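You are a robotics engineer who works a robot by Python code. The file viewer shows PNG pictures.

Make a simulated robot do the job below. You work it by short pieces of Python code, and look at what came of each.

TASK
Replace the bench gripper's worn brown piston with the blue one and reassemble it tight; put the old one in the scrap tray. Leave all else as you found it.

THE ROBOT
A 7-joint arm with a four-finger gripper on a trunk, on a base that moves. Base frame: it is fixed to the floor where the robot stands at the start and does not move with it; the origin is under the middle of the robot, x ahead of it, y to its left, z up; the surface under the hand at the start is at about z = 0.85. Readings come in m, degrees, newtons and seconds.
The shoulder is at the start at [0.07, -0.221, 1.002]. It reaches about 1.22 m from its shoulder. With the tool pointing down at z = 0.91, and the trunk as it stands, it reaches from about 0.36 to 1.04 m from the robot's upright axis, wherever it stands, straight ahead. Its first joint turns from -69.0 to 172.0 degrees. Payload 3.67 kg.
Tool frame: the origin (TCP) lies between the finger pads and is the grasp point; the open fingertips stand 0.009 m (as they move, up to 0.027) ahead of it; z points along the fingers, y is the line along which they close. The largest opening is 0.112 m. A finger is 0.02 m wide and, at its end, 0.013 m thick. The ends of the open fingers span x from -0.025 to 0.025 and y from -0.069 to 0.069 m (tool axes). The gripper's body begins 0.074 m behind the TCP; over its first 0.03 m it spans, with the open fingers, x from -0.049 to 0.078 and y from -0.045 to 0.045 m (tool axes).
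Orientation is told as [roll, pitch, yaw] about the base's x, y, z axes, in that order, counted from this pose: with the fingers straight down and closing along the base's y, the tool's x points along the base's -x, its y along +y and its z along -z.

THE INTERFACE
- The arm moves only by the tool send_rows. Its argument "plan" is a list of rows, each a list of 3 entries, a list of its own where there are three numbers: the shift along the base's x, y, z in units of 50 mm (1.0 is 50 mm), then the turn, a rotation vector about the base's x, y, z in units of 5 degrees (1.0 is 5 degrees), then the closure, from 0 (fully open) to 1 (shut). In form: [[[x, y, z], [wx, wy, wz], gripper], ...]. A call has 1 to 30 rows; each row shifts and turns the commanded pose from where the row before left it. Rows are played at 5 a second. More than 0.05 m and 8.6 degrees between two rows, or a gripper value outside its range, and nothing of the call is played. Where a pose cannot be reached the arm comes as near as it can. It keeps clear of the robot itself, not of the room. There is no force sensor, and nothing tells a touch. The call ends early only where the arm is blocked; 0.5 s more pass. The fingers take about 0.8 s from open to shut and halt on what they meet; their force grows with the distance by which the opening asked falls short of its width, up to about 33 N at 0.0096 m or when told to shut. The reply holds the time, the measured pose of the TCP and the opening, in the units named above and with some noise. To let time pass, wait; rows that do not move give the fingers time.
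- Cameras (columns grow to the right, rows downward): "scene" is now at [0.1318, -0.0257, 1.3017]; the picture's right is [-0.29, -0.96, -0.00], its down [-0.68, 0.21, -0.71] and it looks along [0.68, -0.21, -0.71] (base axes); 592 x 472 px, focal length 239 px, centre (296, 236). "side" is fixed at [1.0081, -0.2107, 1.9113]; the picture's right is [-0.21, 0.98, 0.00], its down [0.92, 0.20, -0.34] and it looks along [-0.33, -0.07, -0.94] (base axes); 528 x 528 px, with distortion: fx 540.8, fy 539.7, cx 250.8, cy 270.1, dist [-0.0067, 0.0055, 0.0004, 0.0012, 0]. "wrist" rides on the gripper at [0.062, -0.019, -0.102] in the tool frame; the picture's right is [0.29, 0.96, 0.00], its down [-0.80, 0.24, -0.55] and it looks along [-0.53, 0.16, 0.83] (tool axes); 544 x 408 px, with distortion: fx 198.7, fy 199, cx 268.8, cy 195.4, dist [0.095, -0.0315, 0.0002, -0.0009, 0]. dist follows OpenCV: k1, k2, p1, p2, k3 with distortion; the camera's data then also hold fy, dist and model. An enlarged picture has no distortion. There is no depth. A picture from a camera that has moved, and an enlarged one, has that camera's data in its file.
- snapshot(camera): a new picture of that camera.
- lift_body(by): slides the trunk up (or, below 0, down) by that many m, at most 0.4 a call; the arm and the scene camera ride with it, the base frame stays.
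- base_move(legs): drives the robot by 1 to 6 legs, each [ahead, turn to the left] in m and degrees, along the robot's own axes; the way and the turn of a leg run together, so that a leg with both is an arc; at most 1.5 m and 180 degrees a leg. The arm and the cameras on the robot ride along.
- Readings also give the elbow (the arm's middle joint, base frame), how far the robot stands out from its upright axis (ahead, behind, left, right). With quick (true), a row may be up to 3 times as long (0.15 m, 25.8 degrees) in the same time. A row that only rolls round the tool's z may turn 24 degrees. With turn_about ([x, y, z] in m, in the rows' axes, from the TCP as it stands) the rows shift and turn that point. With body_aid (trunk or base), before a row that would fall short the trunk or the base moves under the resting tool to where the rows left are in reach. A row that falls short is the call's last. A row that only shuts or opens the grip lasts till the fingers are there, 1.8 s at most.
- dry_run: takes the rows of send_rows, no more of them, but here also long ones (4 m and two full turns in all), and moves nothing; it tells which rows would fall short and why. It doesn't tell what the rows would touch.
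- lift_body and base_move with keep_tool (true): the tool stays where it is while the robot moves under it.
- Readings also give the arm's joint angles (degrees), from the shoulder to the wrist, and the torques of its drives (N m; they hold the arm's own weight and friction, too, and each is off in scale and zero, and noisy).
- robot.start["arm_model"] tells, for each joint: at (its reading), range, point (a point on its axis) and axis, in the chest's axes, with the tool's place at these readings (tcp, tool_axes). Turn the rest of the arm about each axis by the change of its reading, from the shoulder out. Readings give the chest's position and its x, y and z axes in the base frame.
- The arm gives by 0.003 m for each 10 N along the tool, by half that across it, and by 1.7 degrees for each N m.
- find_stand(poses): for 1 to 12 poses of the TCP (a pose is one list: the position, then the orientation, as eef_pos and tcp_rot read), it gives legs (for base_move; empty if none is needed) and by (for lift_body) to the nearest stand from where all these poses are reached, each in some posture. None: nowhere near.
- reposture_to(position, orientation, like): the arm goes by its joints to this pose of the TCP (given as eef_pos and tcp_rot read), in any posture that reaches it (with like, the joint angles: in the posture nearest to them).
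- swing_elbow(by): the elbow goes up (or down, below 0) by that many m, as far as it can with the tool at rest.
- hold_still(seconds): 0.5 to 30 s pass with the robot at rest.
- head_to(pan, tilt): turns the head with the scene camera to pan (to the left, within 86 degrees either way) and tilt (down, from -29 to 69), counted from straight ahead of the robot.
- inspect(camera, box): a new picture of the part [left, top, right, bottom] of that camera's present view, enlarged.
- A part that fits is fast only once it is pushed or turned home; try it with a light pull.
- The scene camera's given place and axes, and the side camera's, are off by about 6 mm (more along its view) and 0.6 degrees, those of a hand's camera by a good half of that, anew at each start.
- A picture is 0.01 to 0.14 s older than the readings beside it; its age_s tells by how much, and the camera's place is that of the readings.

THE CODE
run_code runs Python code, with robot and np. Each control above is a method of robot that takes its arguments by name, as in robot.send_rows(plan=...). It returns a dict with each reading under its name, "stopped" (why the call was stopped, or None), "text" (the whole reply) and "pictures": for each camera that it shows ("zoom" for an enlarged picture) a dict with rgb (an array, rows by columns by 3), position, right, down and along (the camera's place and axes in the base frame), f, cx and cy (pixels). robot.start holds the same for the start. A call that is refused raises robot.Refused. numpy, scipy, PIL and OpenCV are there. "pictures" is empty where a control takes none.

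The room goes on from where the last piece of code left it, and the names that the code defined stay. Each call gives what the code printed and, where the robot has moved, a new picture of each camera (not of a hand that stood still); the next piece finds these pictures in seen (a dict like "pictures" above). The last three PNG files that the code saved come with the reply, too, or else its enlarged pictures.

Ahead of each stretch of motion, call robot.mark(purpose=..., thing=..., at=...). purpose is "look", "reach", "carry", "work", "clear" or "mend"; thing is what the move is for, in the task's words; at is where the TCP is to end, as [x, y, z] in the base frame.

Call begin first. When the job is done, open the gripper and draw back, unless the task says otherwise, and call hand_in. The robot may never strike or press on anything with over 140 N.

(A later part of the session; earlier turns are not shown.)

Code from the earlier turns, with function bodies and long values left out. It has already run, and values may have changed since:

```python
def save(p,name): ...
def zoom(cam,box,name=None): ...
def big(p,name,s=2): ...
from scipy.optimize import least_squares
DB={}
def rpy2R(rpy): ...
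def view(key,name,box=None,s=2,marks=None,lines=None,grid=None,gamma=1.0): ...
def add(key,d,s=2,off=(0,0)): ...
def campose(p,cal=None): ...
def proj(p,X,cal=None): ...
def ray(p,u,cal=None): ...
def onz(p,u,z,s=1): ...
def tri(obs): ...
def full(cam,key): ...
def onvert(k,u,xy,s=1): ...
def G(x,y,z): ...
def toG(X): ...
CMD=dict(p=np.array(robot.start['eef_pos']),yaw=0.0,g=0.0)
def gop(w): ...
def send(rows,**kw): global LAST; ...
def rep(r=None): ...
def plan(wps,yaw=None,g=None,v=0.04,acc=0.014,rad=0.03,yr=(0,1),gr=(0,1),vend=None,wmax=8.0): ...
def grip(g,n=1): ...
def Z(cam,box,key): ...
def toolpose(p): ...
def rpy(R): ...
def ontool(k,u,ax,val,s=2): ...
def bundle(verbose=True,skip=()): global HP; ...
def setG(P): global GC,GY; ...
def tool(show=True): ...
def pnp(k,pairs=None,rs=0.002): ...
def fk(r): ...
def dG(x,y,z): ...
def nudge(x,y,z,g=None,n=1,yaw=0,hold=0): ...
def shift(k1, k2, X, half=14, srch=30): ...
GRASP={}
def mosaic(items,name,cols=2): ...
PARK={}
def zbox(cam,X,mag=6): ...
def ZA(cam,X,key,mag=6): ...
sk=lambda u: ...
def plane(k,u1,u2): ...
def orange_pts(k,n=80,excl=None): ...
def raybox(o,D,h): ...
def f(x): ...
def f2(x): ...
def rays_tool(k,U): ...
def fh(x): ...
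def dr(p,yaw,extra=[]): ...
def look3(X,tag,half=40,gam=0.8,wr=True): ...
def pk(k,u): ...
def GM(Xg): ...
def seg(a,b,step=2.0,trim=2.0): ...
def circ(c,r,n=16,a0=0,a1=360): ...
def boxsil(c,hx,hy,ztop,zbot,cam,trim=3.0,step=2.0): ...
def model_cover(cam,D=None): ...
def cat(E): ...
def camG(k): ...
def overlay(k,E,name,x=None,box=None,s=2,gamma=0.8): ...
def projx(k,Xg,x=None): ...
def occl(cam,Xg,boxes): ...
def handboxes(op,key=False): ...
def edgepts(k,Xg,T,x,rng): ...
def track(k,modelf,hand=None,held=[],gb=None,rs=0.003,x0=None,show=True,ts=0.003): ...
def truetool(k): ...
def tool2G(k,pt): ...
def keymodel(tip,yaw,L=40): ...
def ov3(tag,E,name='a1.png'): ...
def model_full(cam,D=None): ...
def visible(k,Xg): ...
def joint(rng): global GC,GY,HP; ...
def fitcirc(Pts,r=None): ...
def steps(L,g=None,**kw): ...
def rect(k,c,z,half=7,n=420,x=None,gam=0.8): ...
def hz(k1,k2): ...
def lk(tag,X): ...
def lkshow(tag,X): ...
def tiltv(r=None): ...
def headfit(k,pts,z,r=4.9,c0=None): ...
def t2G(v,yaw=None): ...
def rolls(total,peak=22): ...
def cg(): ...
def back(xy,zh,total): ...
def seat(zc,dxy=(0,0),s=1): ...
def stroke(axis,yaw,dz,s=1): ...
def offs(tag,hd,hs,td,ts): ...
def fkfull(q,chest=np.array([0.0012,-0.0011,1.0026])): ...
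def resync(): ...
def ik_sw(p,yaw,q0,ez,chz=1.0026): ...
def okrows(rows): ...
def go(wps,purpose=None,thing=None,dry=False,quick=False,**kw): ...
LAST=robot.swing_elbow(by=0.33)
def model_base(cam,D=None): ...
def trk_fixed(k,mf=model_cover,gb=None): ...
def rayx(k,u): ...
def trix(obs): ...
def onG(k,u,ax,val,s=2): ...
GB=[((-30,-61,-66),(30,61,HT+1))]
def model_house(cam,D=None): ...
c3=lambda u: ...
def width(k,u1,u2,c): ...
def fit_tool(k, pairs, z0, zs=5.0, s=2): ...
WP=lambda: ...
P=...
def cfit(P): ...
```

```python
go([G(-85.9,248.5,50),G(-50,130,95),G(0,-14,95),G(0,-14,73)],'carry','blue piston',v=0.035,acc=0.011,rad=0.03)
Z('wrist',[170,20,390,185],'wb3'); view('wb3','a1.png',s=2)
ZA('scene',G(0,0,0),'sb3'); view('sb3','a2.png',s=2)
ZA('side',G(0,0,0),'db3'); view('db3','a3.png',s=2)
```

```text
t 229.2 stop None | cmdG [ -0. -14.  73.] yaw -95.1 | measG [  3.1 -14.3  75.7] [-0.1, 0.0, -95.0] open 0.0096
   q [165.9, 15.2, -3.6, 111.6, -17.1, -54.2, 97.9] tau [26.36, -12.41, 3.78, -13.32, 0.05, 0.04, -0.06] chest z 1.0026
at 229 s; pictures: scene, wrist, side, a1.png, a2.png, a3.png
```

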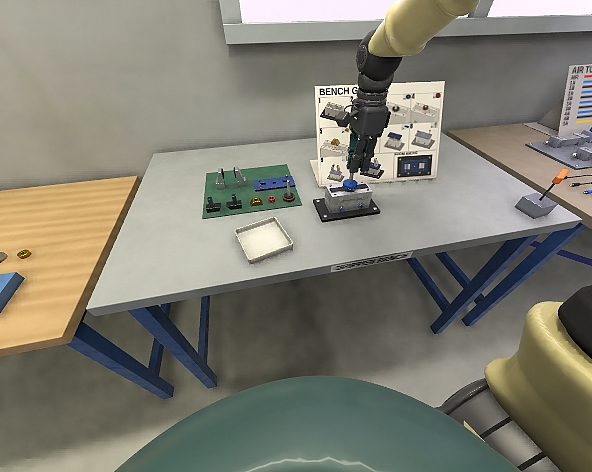

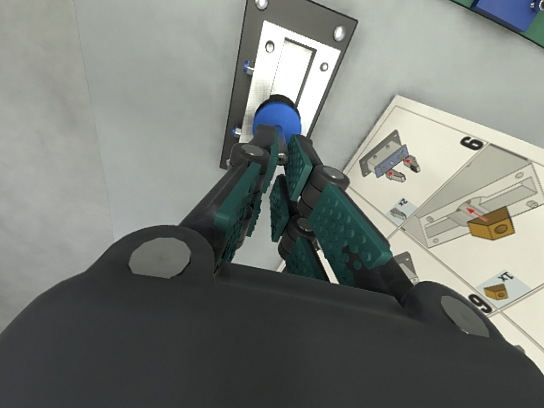

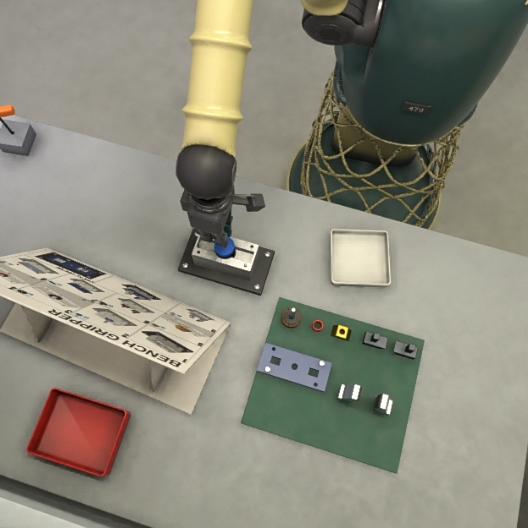

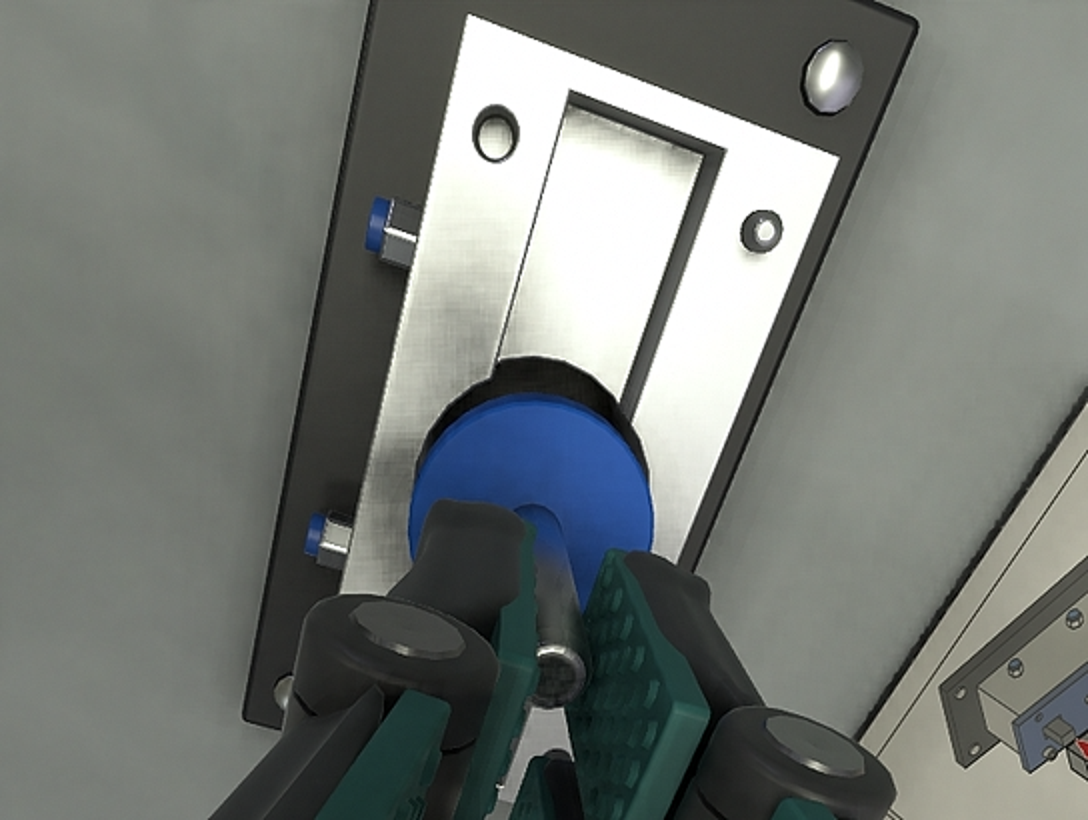

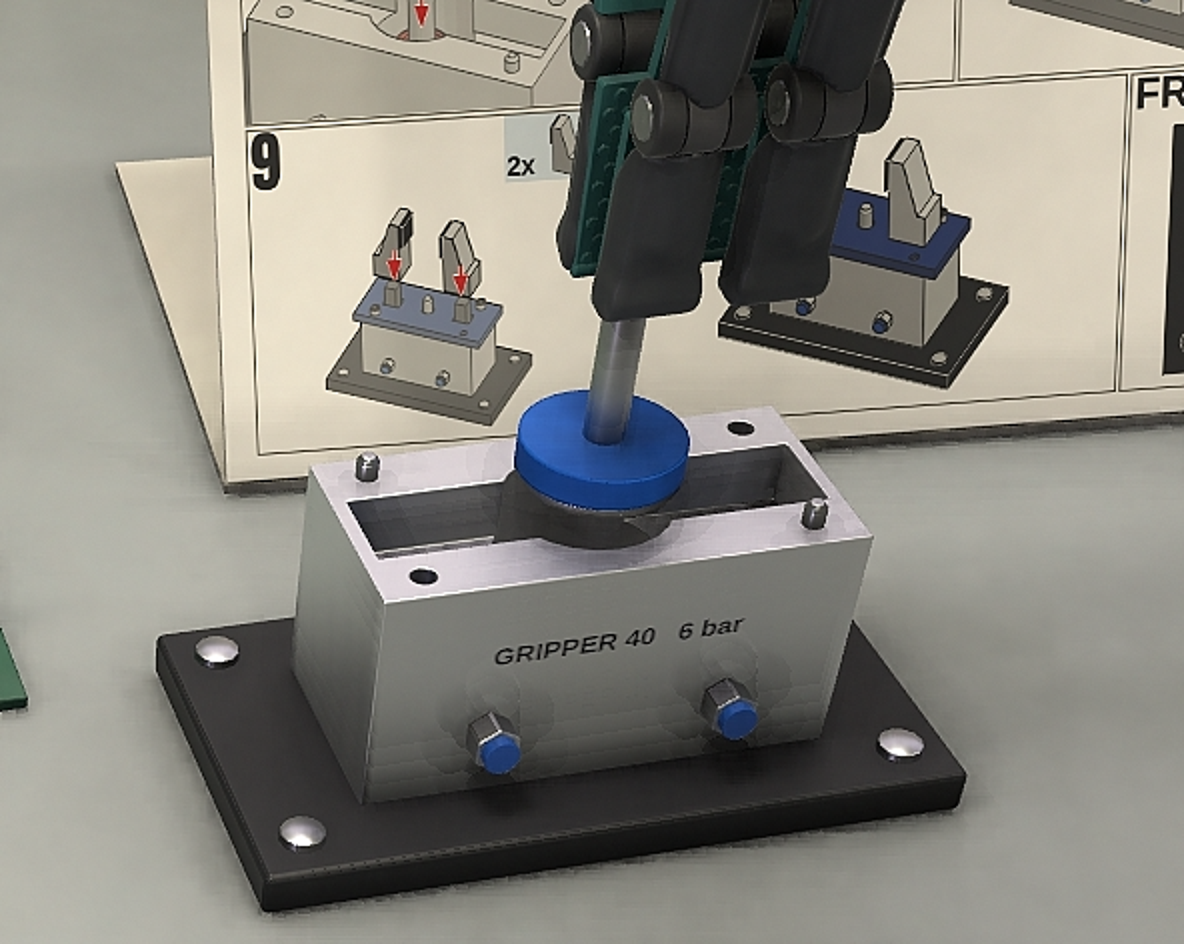

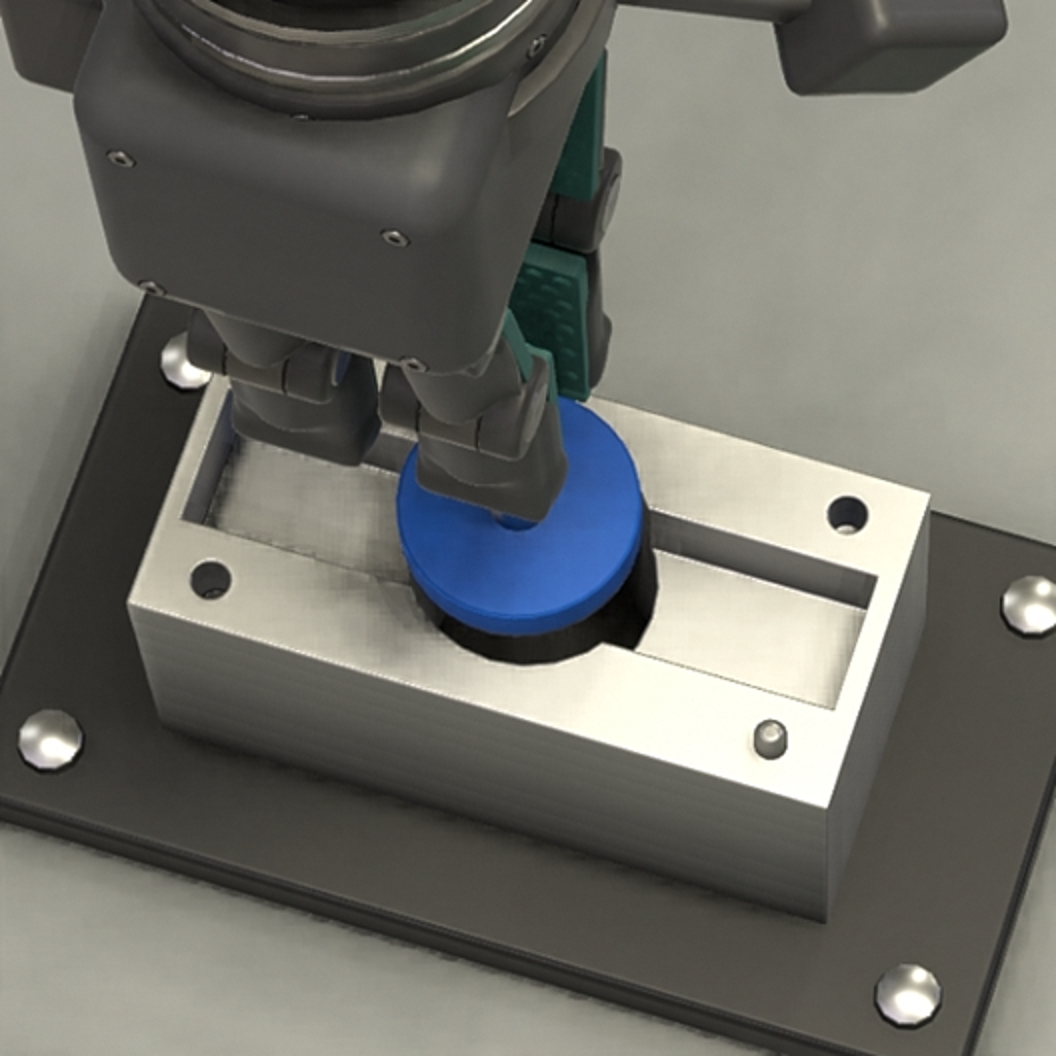

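```python
x=track('wb3',model_house,handboxes(10),gb=GB,held=[((-6,-21,64),(36,21,78))])
```

```text
wb3 tool G [  0.37 -15.99  73.24] rpy [ -0.12   0.06 -95.12] -cmd [ 0.37 -1.99  0.24] n 206 / 212 med res 0.19
at 229 s; pictures: none, as the robot has not moved
```

```python
def fitmodel(k,E,rng=(5,2.5),show=True,thr=5,free=(0,1),name=None):
    # E: list of (pts,tangents) in G at nominal place; fits a shift in G (mm) along the free axes, using the picture's own correction
    Xg,T=cat(E); x=DB[k].get('x'); d=np.zeros(3); I=np.eye(3)[list(free)]
    for rg in rng:
        u,n,g,ss,ins=edgepts(k,Xg+d,T,x,rg); j=g.argmax(1); good=ins&(g.max(1)>thr)&(j>0)&(j<g.shape[1]-1); j=np.clip(j,1,g.shape[1]-2); i=np.arange(len(g))
        e=ss[j]+0.125*(g[i,j-1]-g[i,j+1])/(g[i,j-1]-2*g[i,j]+g[i,j+1]-1e-9); tgt=(u+e[:,None]*n)[good]; nn=n[good]; XX=Xg[good]
        f=lambda v:((projx(k,XX+v@I,x)-tgt)*nn).sum(1)
        s=least_squares(f,d[list(free)],loss='soft_l1',f_scale=0.4); d=s.x@I
    if show: print(k,'shift',np.round(d,2),'n',good.sum(),'/',len(good),'med res',np.round(np.median(np.abs(f(s.x))),2))
    if name: overlay(k,[(e[0]+d,e[1]) for e in E],name,x=x)
    return d
# wrist: silhouette of the disc's near side (lower edge ~ 9 below its top) and its top face
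P=np.array([onG('wb3',u,2,73.2-65) for u in [(535,400),(600,420),(640,465),(653,520),(650,548),(410,535),(415,490),(440,440),(480,410)]]); print(cfit(P))
P=np.array([onG('wb3',u,2,73.2-74) for u in [(530,393),(560,395),(590,407),(490,400),(460,418)]]); print(fitcirc(P,19.9))
for k in ('sb3','db3'):
    trk_fixed(k,model_house,GB)
P=np.array([onG('db3',u,2,8.5) for u in [(397,500),(410,552),(450,597),(510,617),(570,604),(620,566),(641,505),(630,455),(595,412)]]); print(cfit(P))
P=np.array([onG('sb3',u,2,8.5) for u in [(516,432),(530,409),(570,393),(650,399),(680,419),(690,441),(675,468),(635,485),(590,486),(545,472),(523,455)]]); print(cfit(P))
```

```text
(array([-0.2943, -1.4907]), np.float64(19.69735292503114), array([-0.17, -0.11, -0.01,  0.03,  0.06, -0.08, -0.13,  0.22,  0.17]))
[ 0.1493 -2.0058]
sb3 [-0.32  0.22 -0.13] [0. 0. 0.] 387 429 0.27
db3 [-0.13  0.01 -0.03] [-0. -0. -0.] 325 391 0.2
(array([-0.9327, -1.4452]), np.float64(19.621216864022465), array([ 0.05, -0.19,  0.03,  0.23, -0.15,  0.06, -0.06, -0.11,  0.14]))
(array([ 0.4653, -1.5375]), np.float64(20.445007550411116), array([-0.37, -0.75, -0.47,  1.14,  0.44, -0.37, -1.05, -0.28,  0.52,  0.64,  0.44]))
at 229 s; pictures: none, as the robot has not moved
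```

```python
robot.mark(purpose='carry',thing='blue piston',at=[float(v) for v in G(0.3,-12.5,22.5)])
steps([(0.3,1.5,-1),(0,0,-2),(0,0,-3),(0,0,-3)])
Z('wrist',[170,20,390,185],'wb4'); view('wb4','a1.png',s=2)
x=track('wb4',model_house,handboxes(10),gb=GB,held=[((-6,-21,64),(36,21,78))])
ZA('scene',G(0,0,0),'sb4'); view('sb4','a2.png',s=2)
```

```text
t 230.4 stop None | cmdG [  0.3 -12.5  64. ] yaw -95.1 | measG [  2.  -12.7  65.4] [-0.1, 0.0, -95.0] open 0.0096
   q [165.3, 15.1, -3.7, 112.1, -17.1, -53.1, 98.0] tau [27.08, -12.23, 3.65, -13.65, 0.08, -0.12, -0.07] chest z 1.0025
wb4 tool G [ -0.09 -15.    64.36] rpy [ -0.12   0.11 -95.14] -cmd [-0.39 -2.5   0.36] n 220 / 224 med res 0.25
at 230 s; pictures: scene, wrist, side, a1.png, a2.png
```

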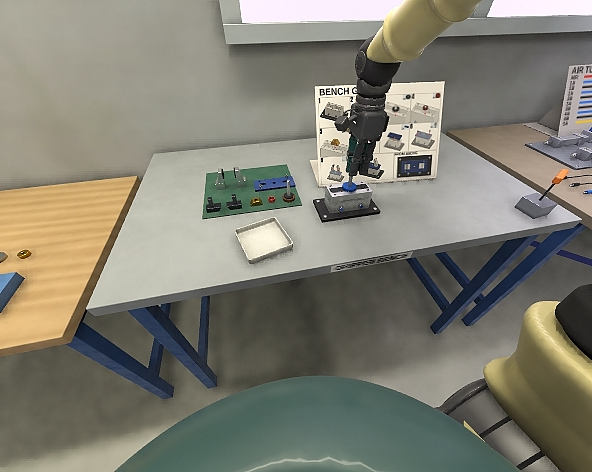

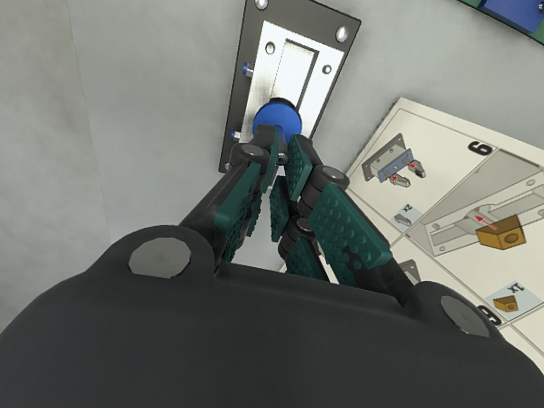

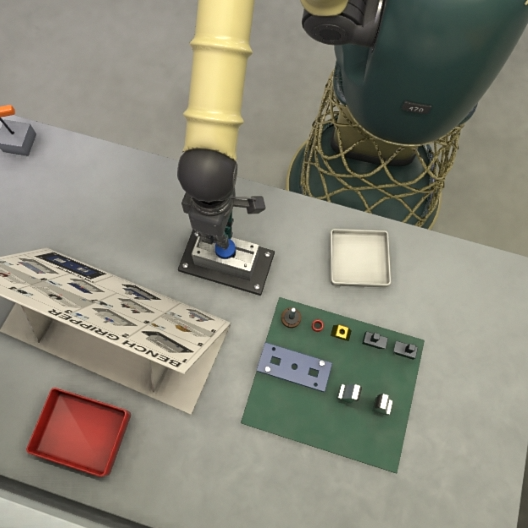

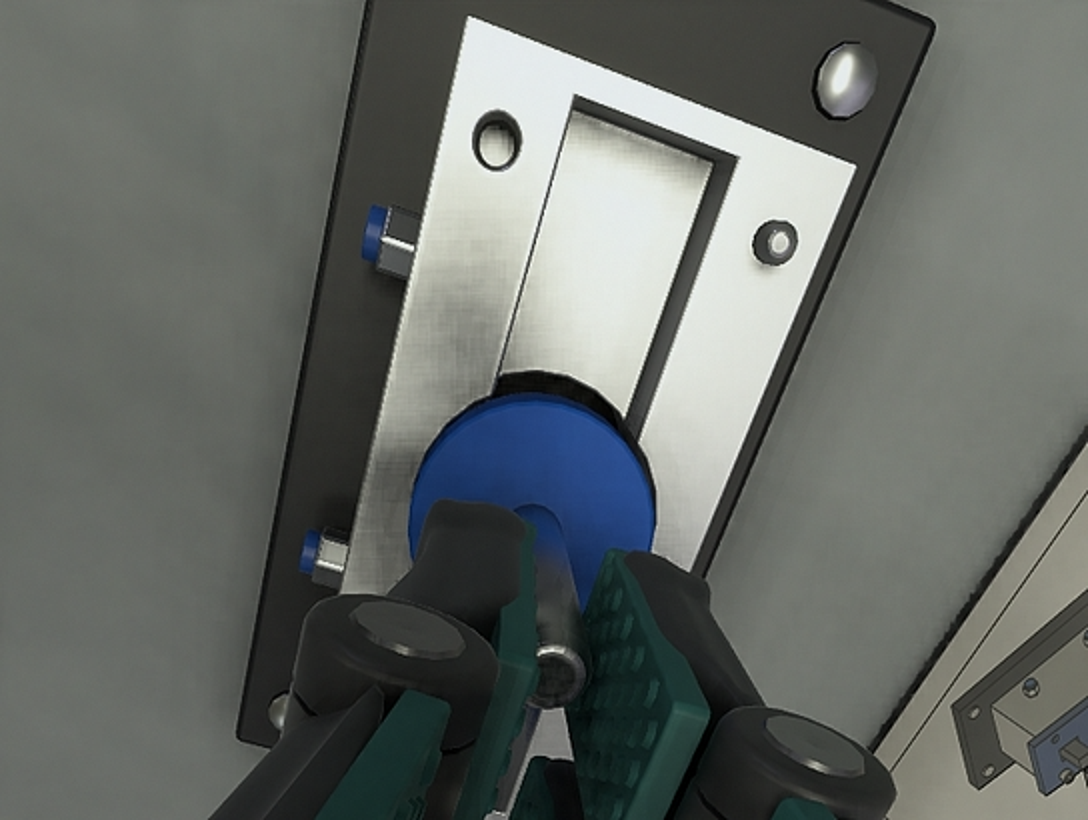

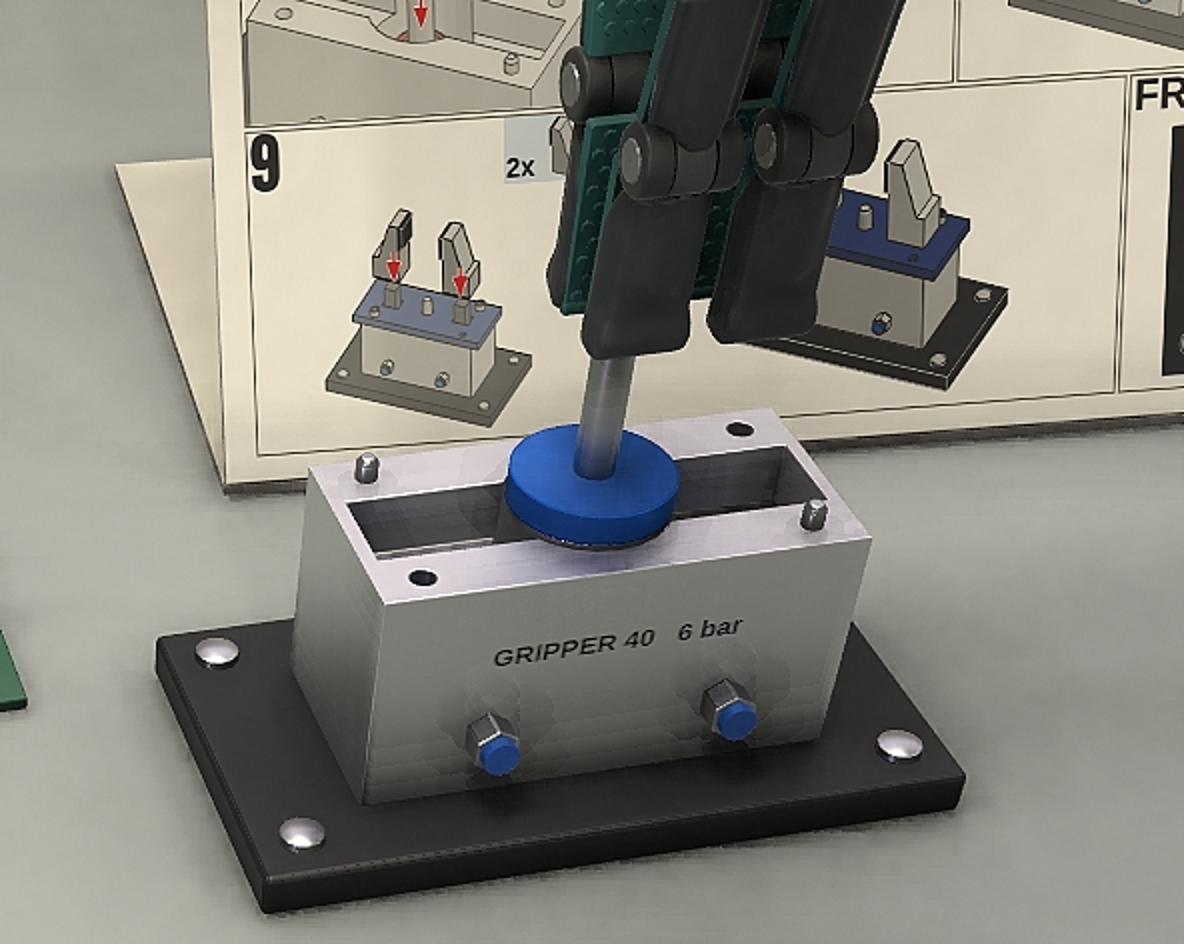

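```python
steps([(0.6,0.45,-1.5),(0,0,-3),(0,0,-3.5)])
t=LAST['joint torques']
if t[0]>22 and t[3]<-11:
    steps([(0,0,-4),(0,0,-6),(0,0,-7),(0,0,-6),(0,0,-4),(0,0,-3)])
Z('wrist',[170,20,390,185],'wb5'); view('wb5','a1.png',s=2)
x=track('wb5',model_house,handboxes(10),gb=GB,held=[((-6,-21,64),(36,21,78))])
ZA('scene',G(0,0,0),'sb5'); view('sb5','a2.png',s=2)
```

```text
t 231.4 stop None | cmdG [  0.9 -12.1  56. ] yaw -95.1 | measG [  1.  -11.1  56.7] [0.1, 0.0, -95.0] open 0.0096
   q [164.9, 15.0, -3.9, 112.7, -17.1, -51.9, 98.0] tau [27.22, -11.46, 3.38, -12.51, -0.03, -0.48, -0.03] chest z 1.0025
t 232.9 stop None | cmdG [  0.9 -12.1  26. ] yaw -95.1 | measG [  2.7 -12.8  26.8] [-0.1, 0.0, -95.0] open 0.0096
   q [162.7, 15.3, -4.0, 113.9, -17.9, -48.7, 98.6] tau [28.25, -11.23, 3.33, -12.72, -0.04, 0.07, -0.02] chest z 1.003
wb5 tool G [  0.25 -14.38  26.  ] rpy [ -0.15   0.13 -95.13] -cmd [-0.65 -2.33 -0.  ] n 146 / 153 med res 0.21
at 233 s; pictures: scene, wrist, side, a1.png, a2.png
```

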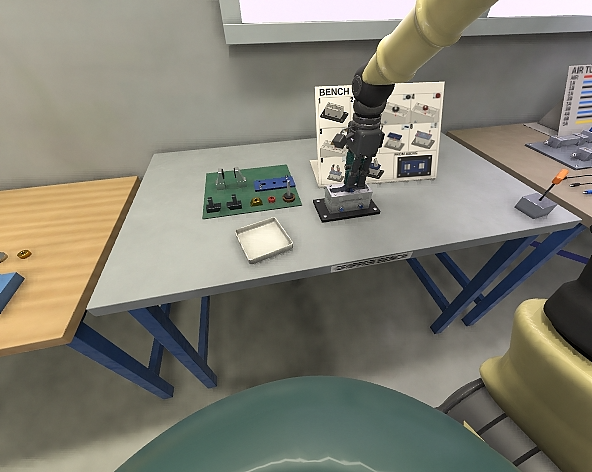

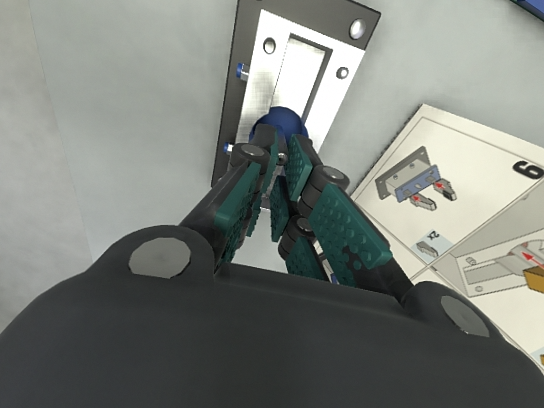

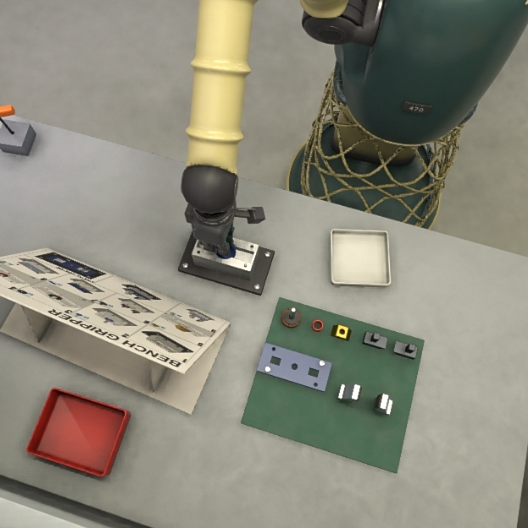

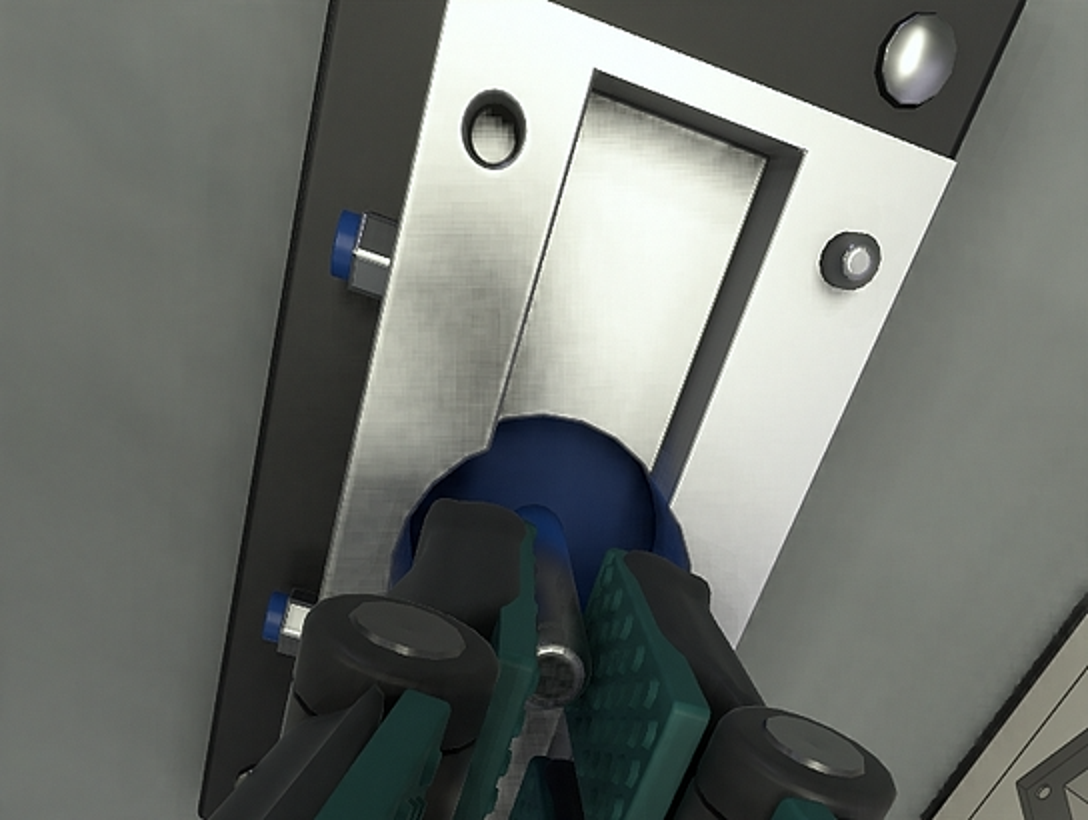

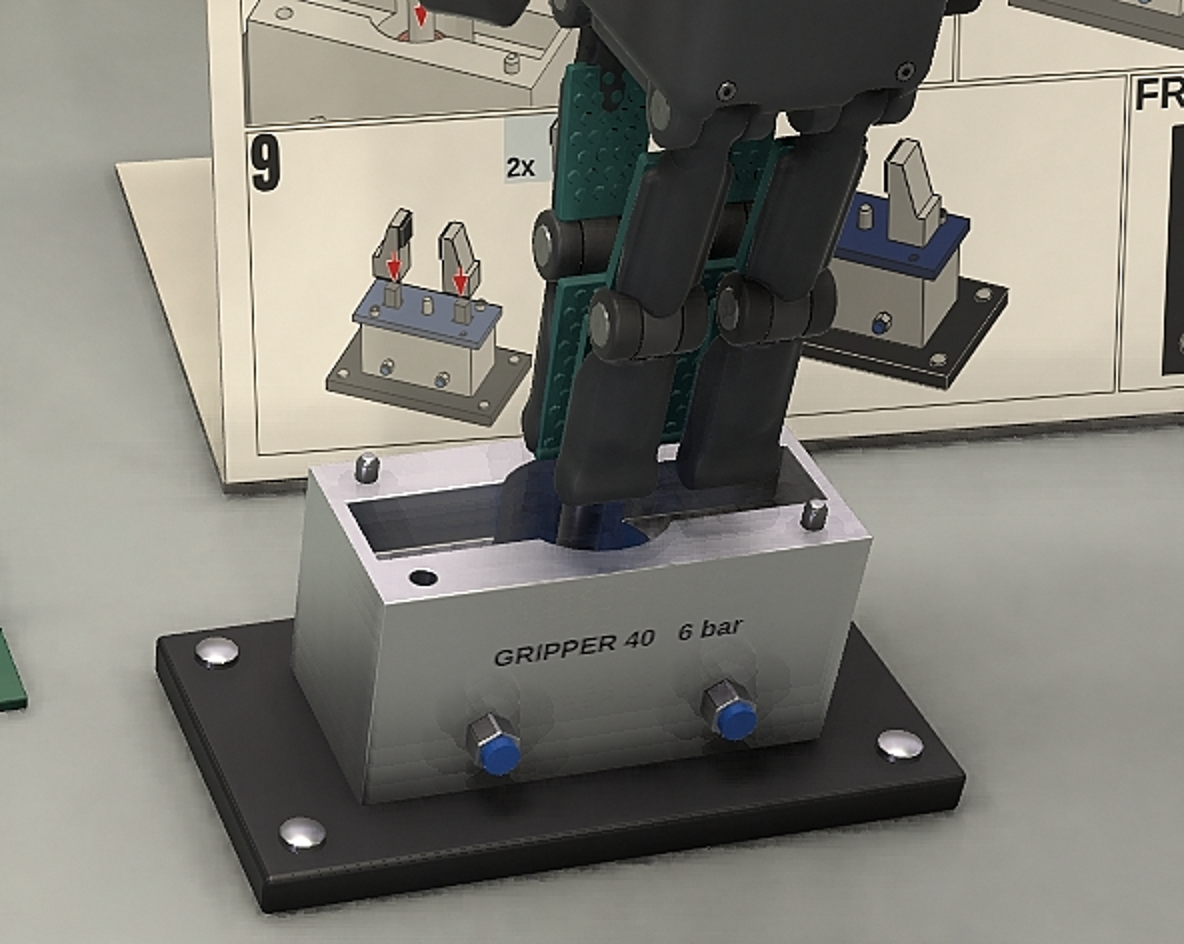

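```python
robot.mark(purpose='work',thing='blue piston',at=[float(v) for v in G(0.9,-12.1,20.3)])
steps([(0,0,-3),(0,0,-2.7),(0,0,0)])
Z('wrist',[170,20,390,185],'wb6'); view('wb6','a1.png',s=2)
x=track('wb6',model_house,handboxes(10),gb=GB,held=[((-6,-21,64),(36,21,78))])
```

```text
t 233.8 stop None | cmdG [  0.9 -12.1  20.3] yaw -95.1 | measG [  1.1 -12.5  21.7] [-0.1, 0.0, -95.0] open 0.0096
   q [162.3, 15.3, -4.1, 114.1, -17.9, -48.1, 98.6] tau [28.57, -12.33, 3.41, -12.56, -0.04, -0.03, -0.03] chest z 1.003
wb6 tool G [  0.22 -14.83  21.07] rpy [ -0.11   0.11 -95.12] -cmd [-0.68 -2.78  0.77] n 139 / 149 med res 0.2
at 234 s; pictures: scene, wrist, side, a1.png
```

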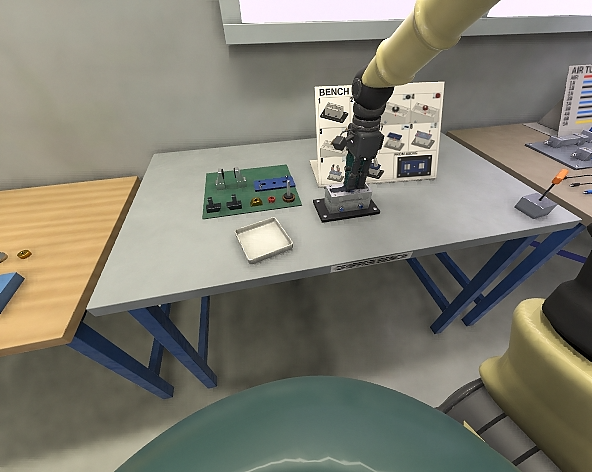

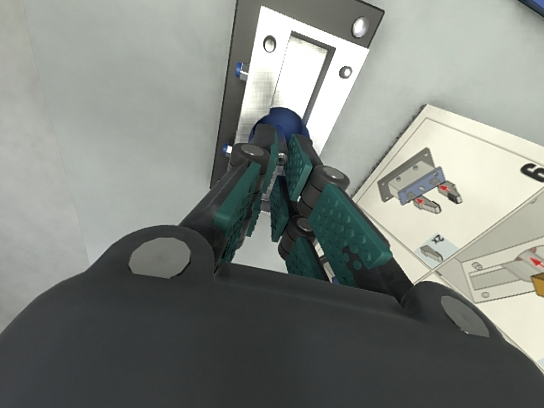

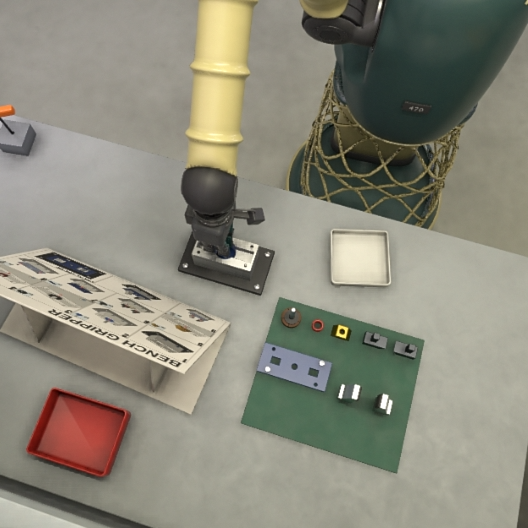

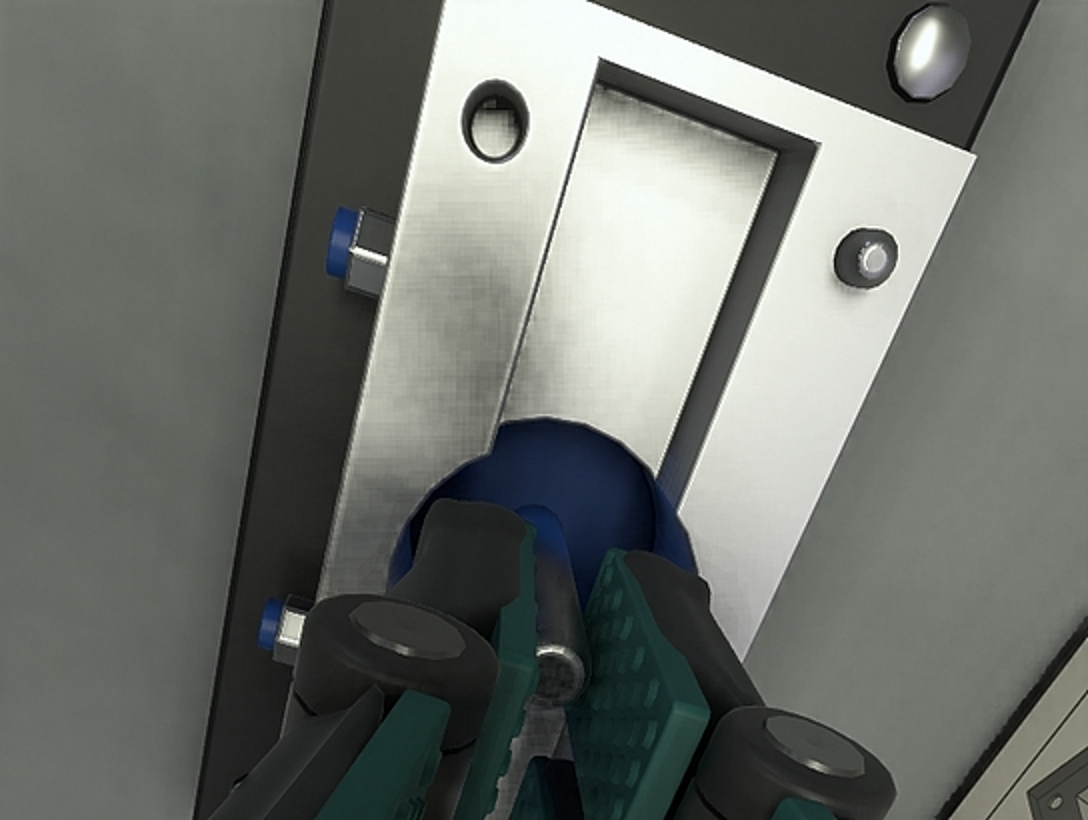

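```python
steps([(0,0,-2),(0,0,0)])
Z('wrist',[170,20,390,185],'wb7'); view('wb7','a1.png',s=2)
x=track('wb7',model_house,handboxes(10),gb=GB,held=[((-6,-21,64),(36,21,78))])
ZA('scene',G(0,0,0),'sb7'); view('sb7','a2.png',box=[200,150,450,320],s=4)
```

```text
t 234.3 stop None | cmdG [  0.9 -12.1  18.3] yaw -95.1 | measG [  1.1 -12.6  21.2] [0.0, 0.0, -95.0] open 0.0096
   q [162.2, 15.3, -4.1, 114.1, -17.9, -48.0, 98.5] tau [25.97, -10.5, 3.05, -11.35, 0.0, 0.0, -0.07] chest z 1.0032
wb7 tool G [  0.17 -14.78  20.39] rpy [ -0.04   0.12 -95.12] -cmd [-0.73 -2.73  2.09] n 140 / 149 med res 0.2
at 234 s; pictures: scene, wrist, side, a1.png, a2.png
```

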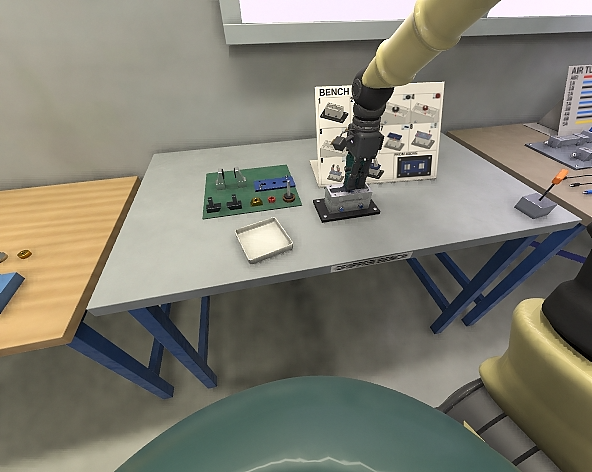

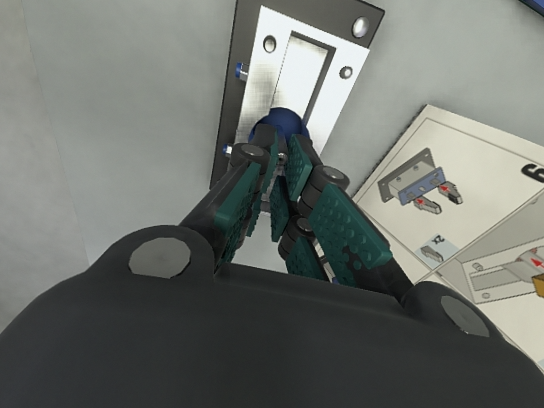

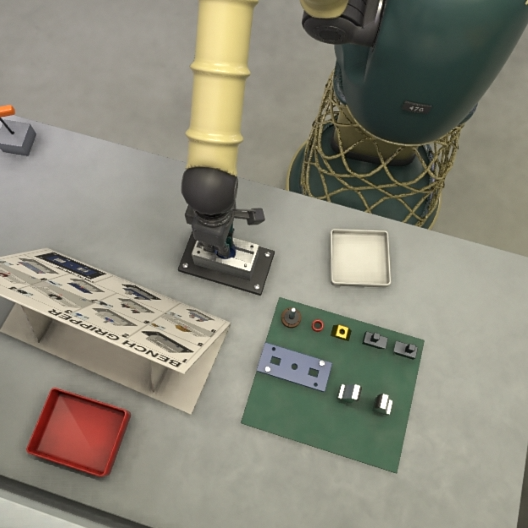

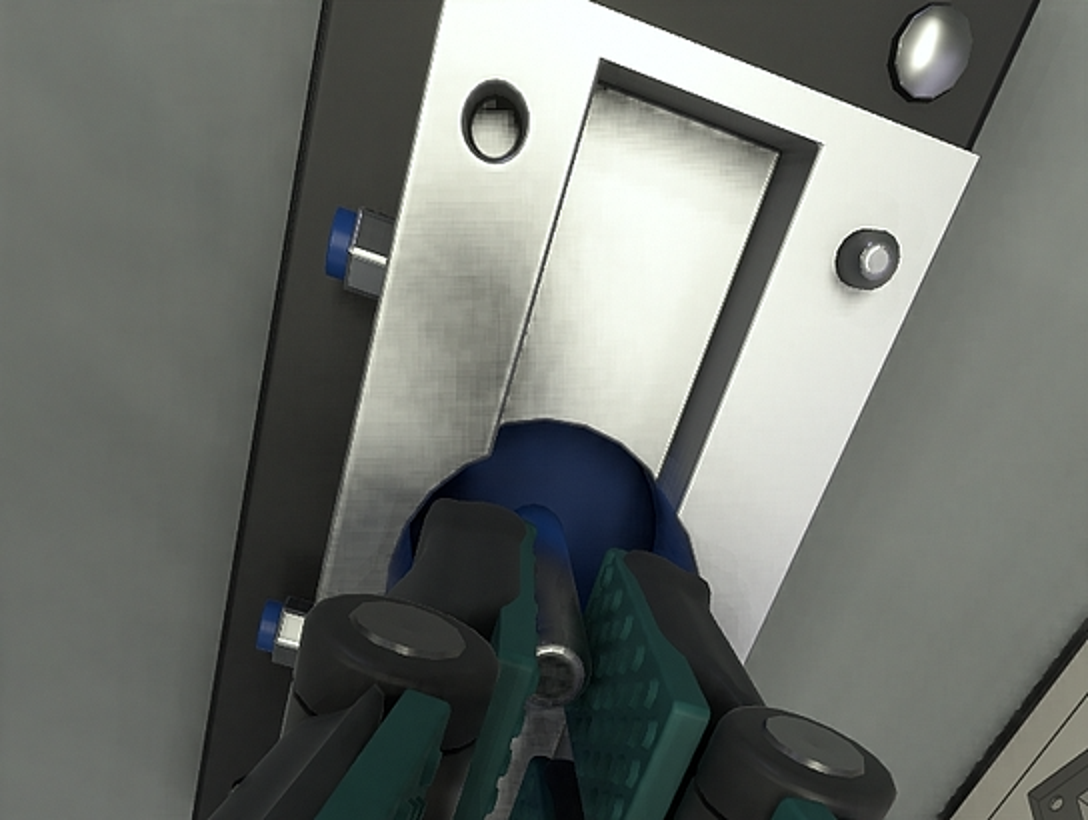

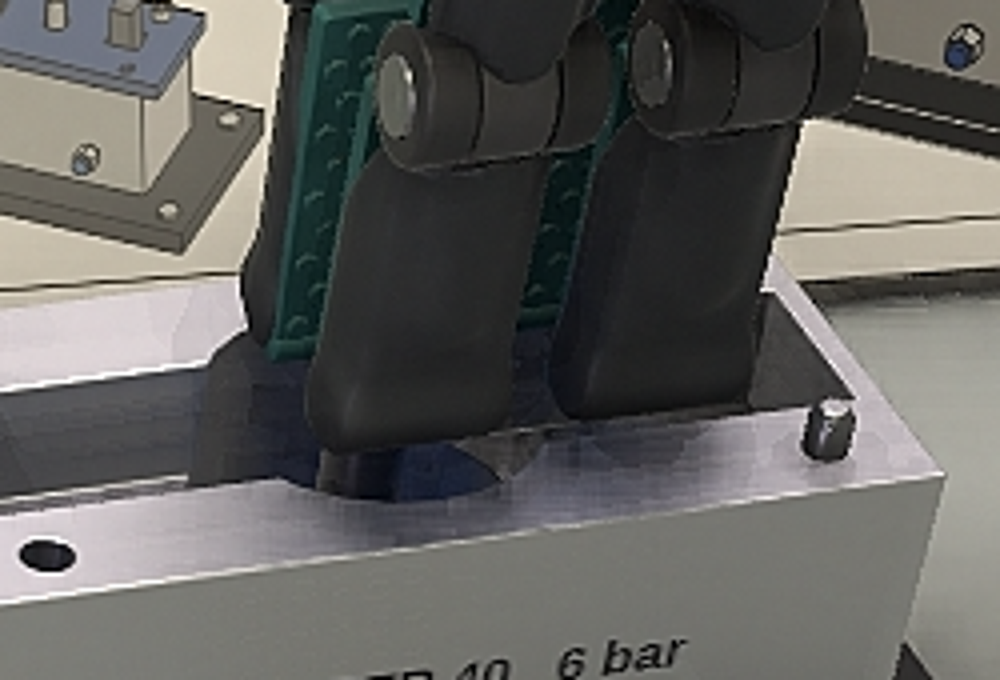

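```python
robot.mark(purpose='clear',thing='blue piston',at=[float(v) for v in G(0.9,-12.1,55)])
steps([(0,0,2.2)]); grip(gop(24))
go([G(0.9,-12.1,62),G(78,163,50),G(78,163,-31)],'reach','black washer',v=0.035,acc=0.012,rad=0.022,g=gop(38),gr=(0.2,0.6))
Z('wrist',[200,90,360,210],'wa1'); view('wa1','a1.png',s=2,gamma=0.7)
ZA('scene',G(50,100,-40),'sa1'); view('sa1','a2.png',s=2)
```

```text
t 234.7 stop None | cmdG [  0.9 -12.1  20.5] yaw -95.1 | measG [  1.4 -12.3  21.2] [0.0, 0.0, -95.0] open 0.0096
   q [162.2, 15.2, -4.1, 114.1, -17.8, -48.0, 98.5] tau [27.93, -12.03, 3.45, -12.48, 0.11, 0.0, -0.1] chest z 1.003
t 235.3 stop None | cmdG [  0.9 -12.1  20.5] yaw -95.1 | measG [  2.3 -12.1  20.9] [-0.1, 0.0, -95.0] open 0.0239
   q [162.3, 15.2, -4.1, 114.2, -17.8, -48.0, 98.5] tau [27.43, -11.08, 3.26, -12.65, 0.04, -0.05, -0.07] chest z 1.003
t 238.1 stop None | cmdG [ 78. 163. -31.] yaw -95.1 | measG [ 79.  163.  -29.1] [-0.2, -0.2, -95.2] open 0.0379
   q [149.3, 3.8, 7.7, 104.2, -10.2, -46.3, 107.0] tau [36.5, 0.5, 1.35, -12.84, -0.13, -0.04, -0.06] chest z 1.0009
at 238 s; pictures: scene, wrist, side, a1.png, a2.png
```

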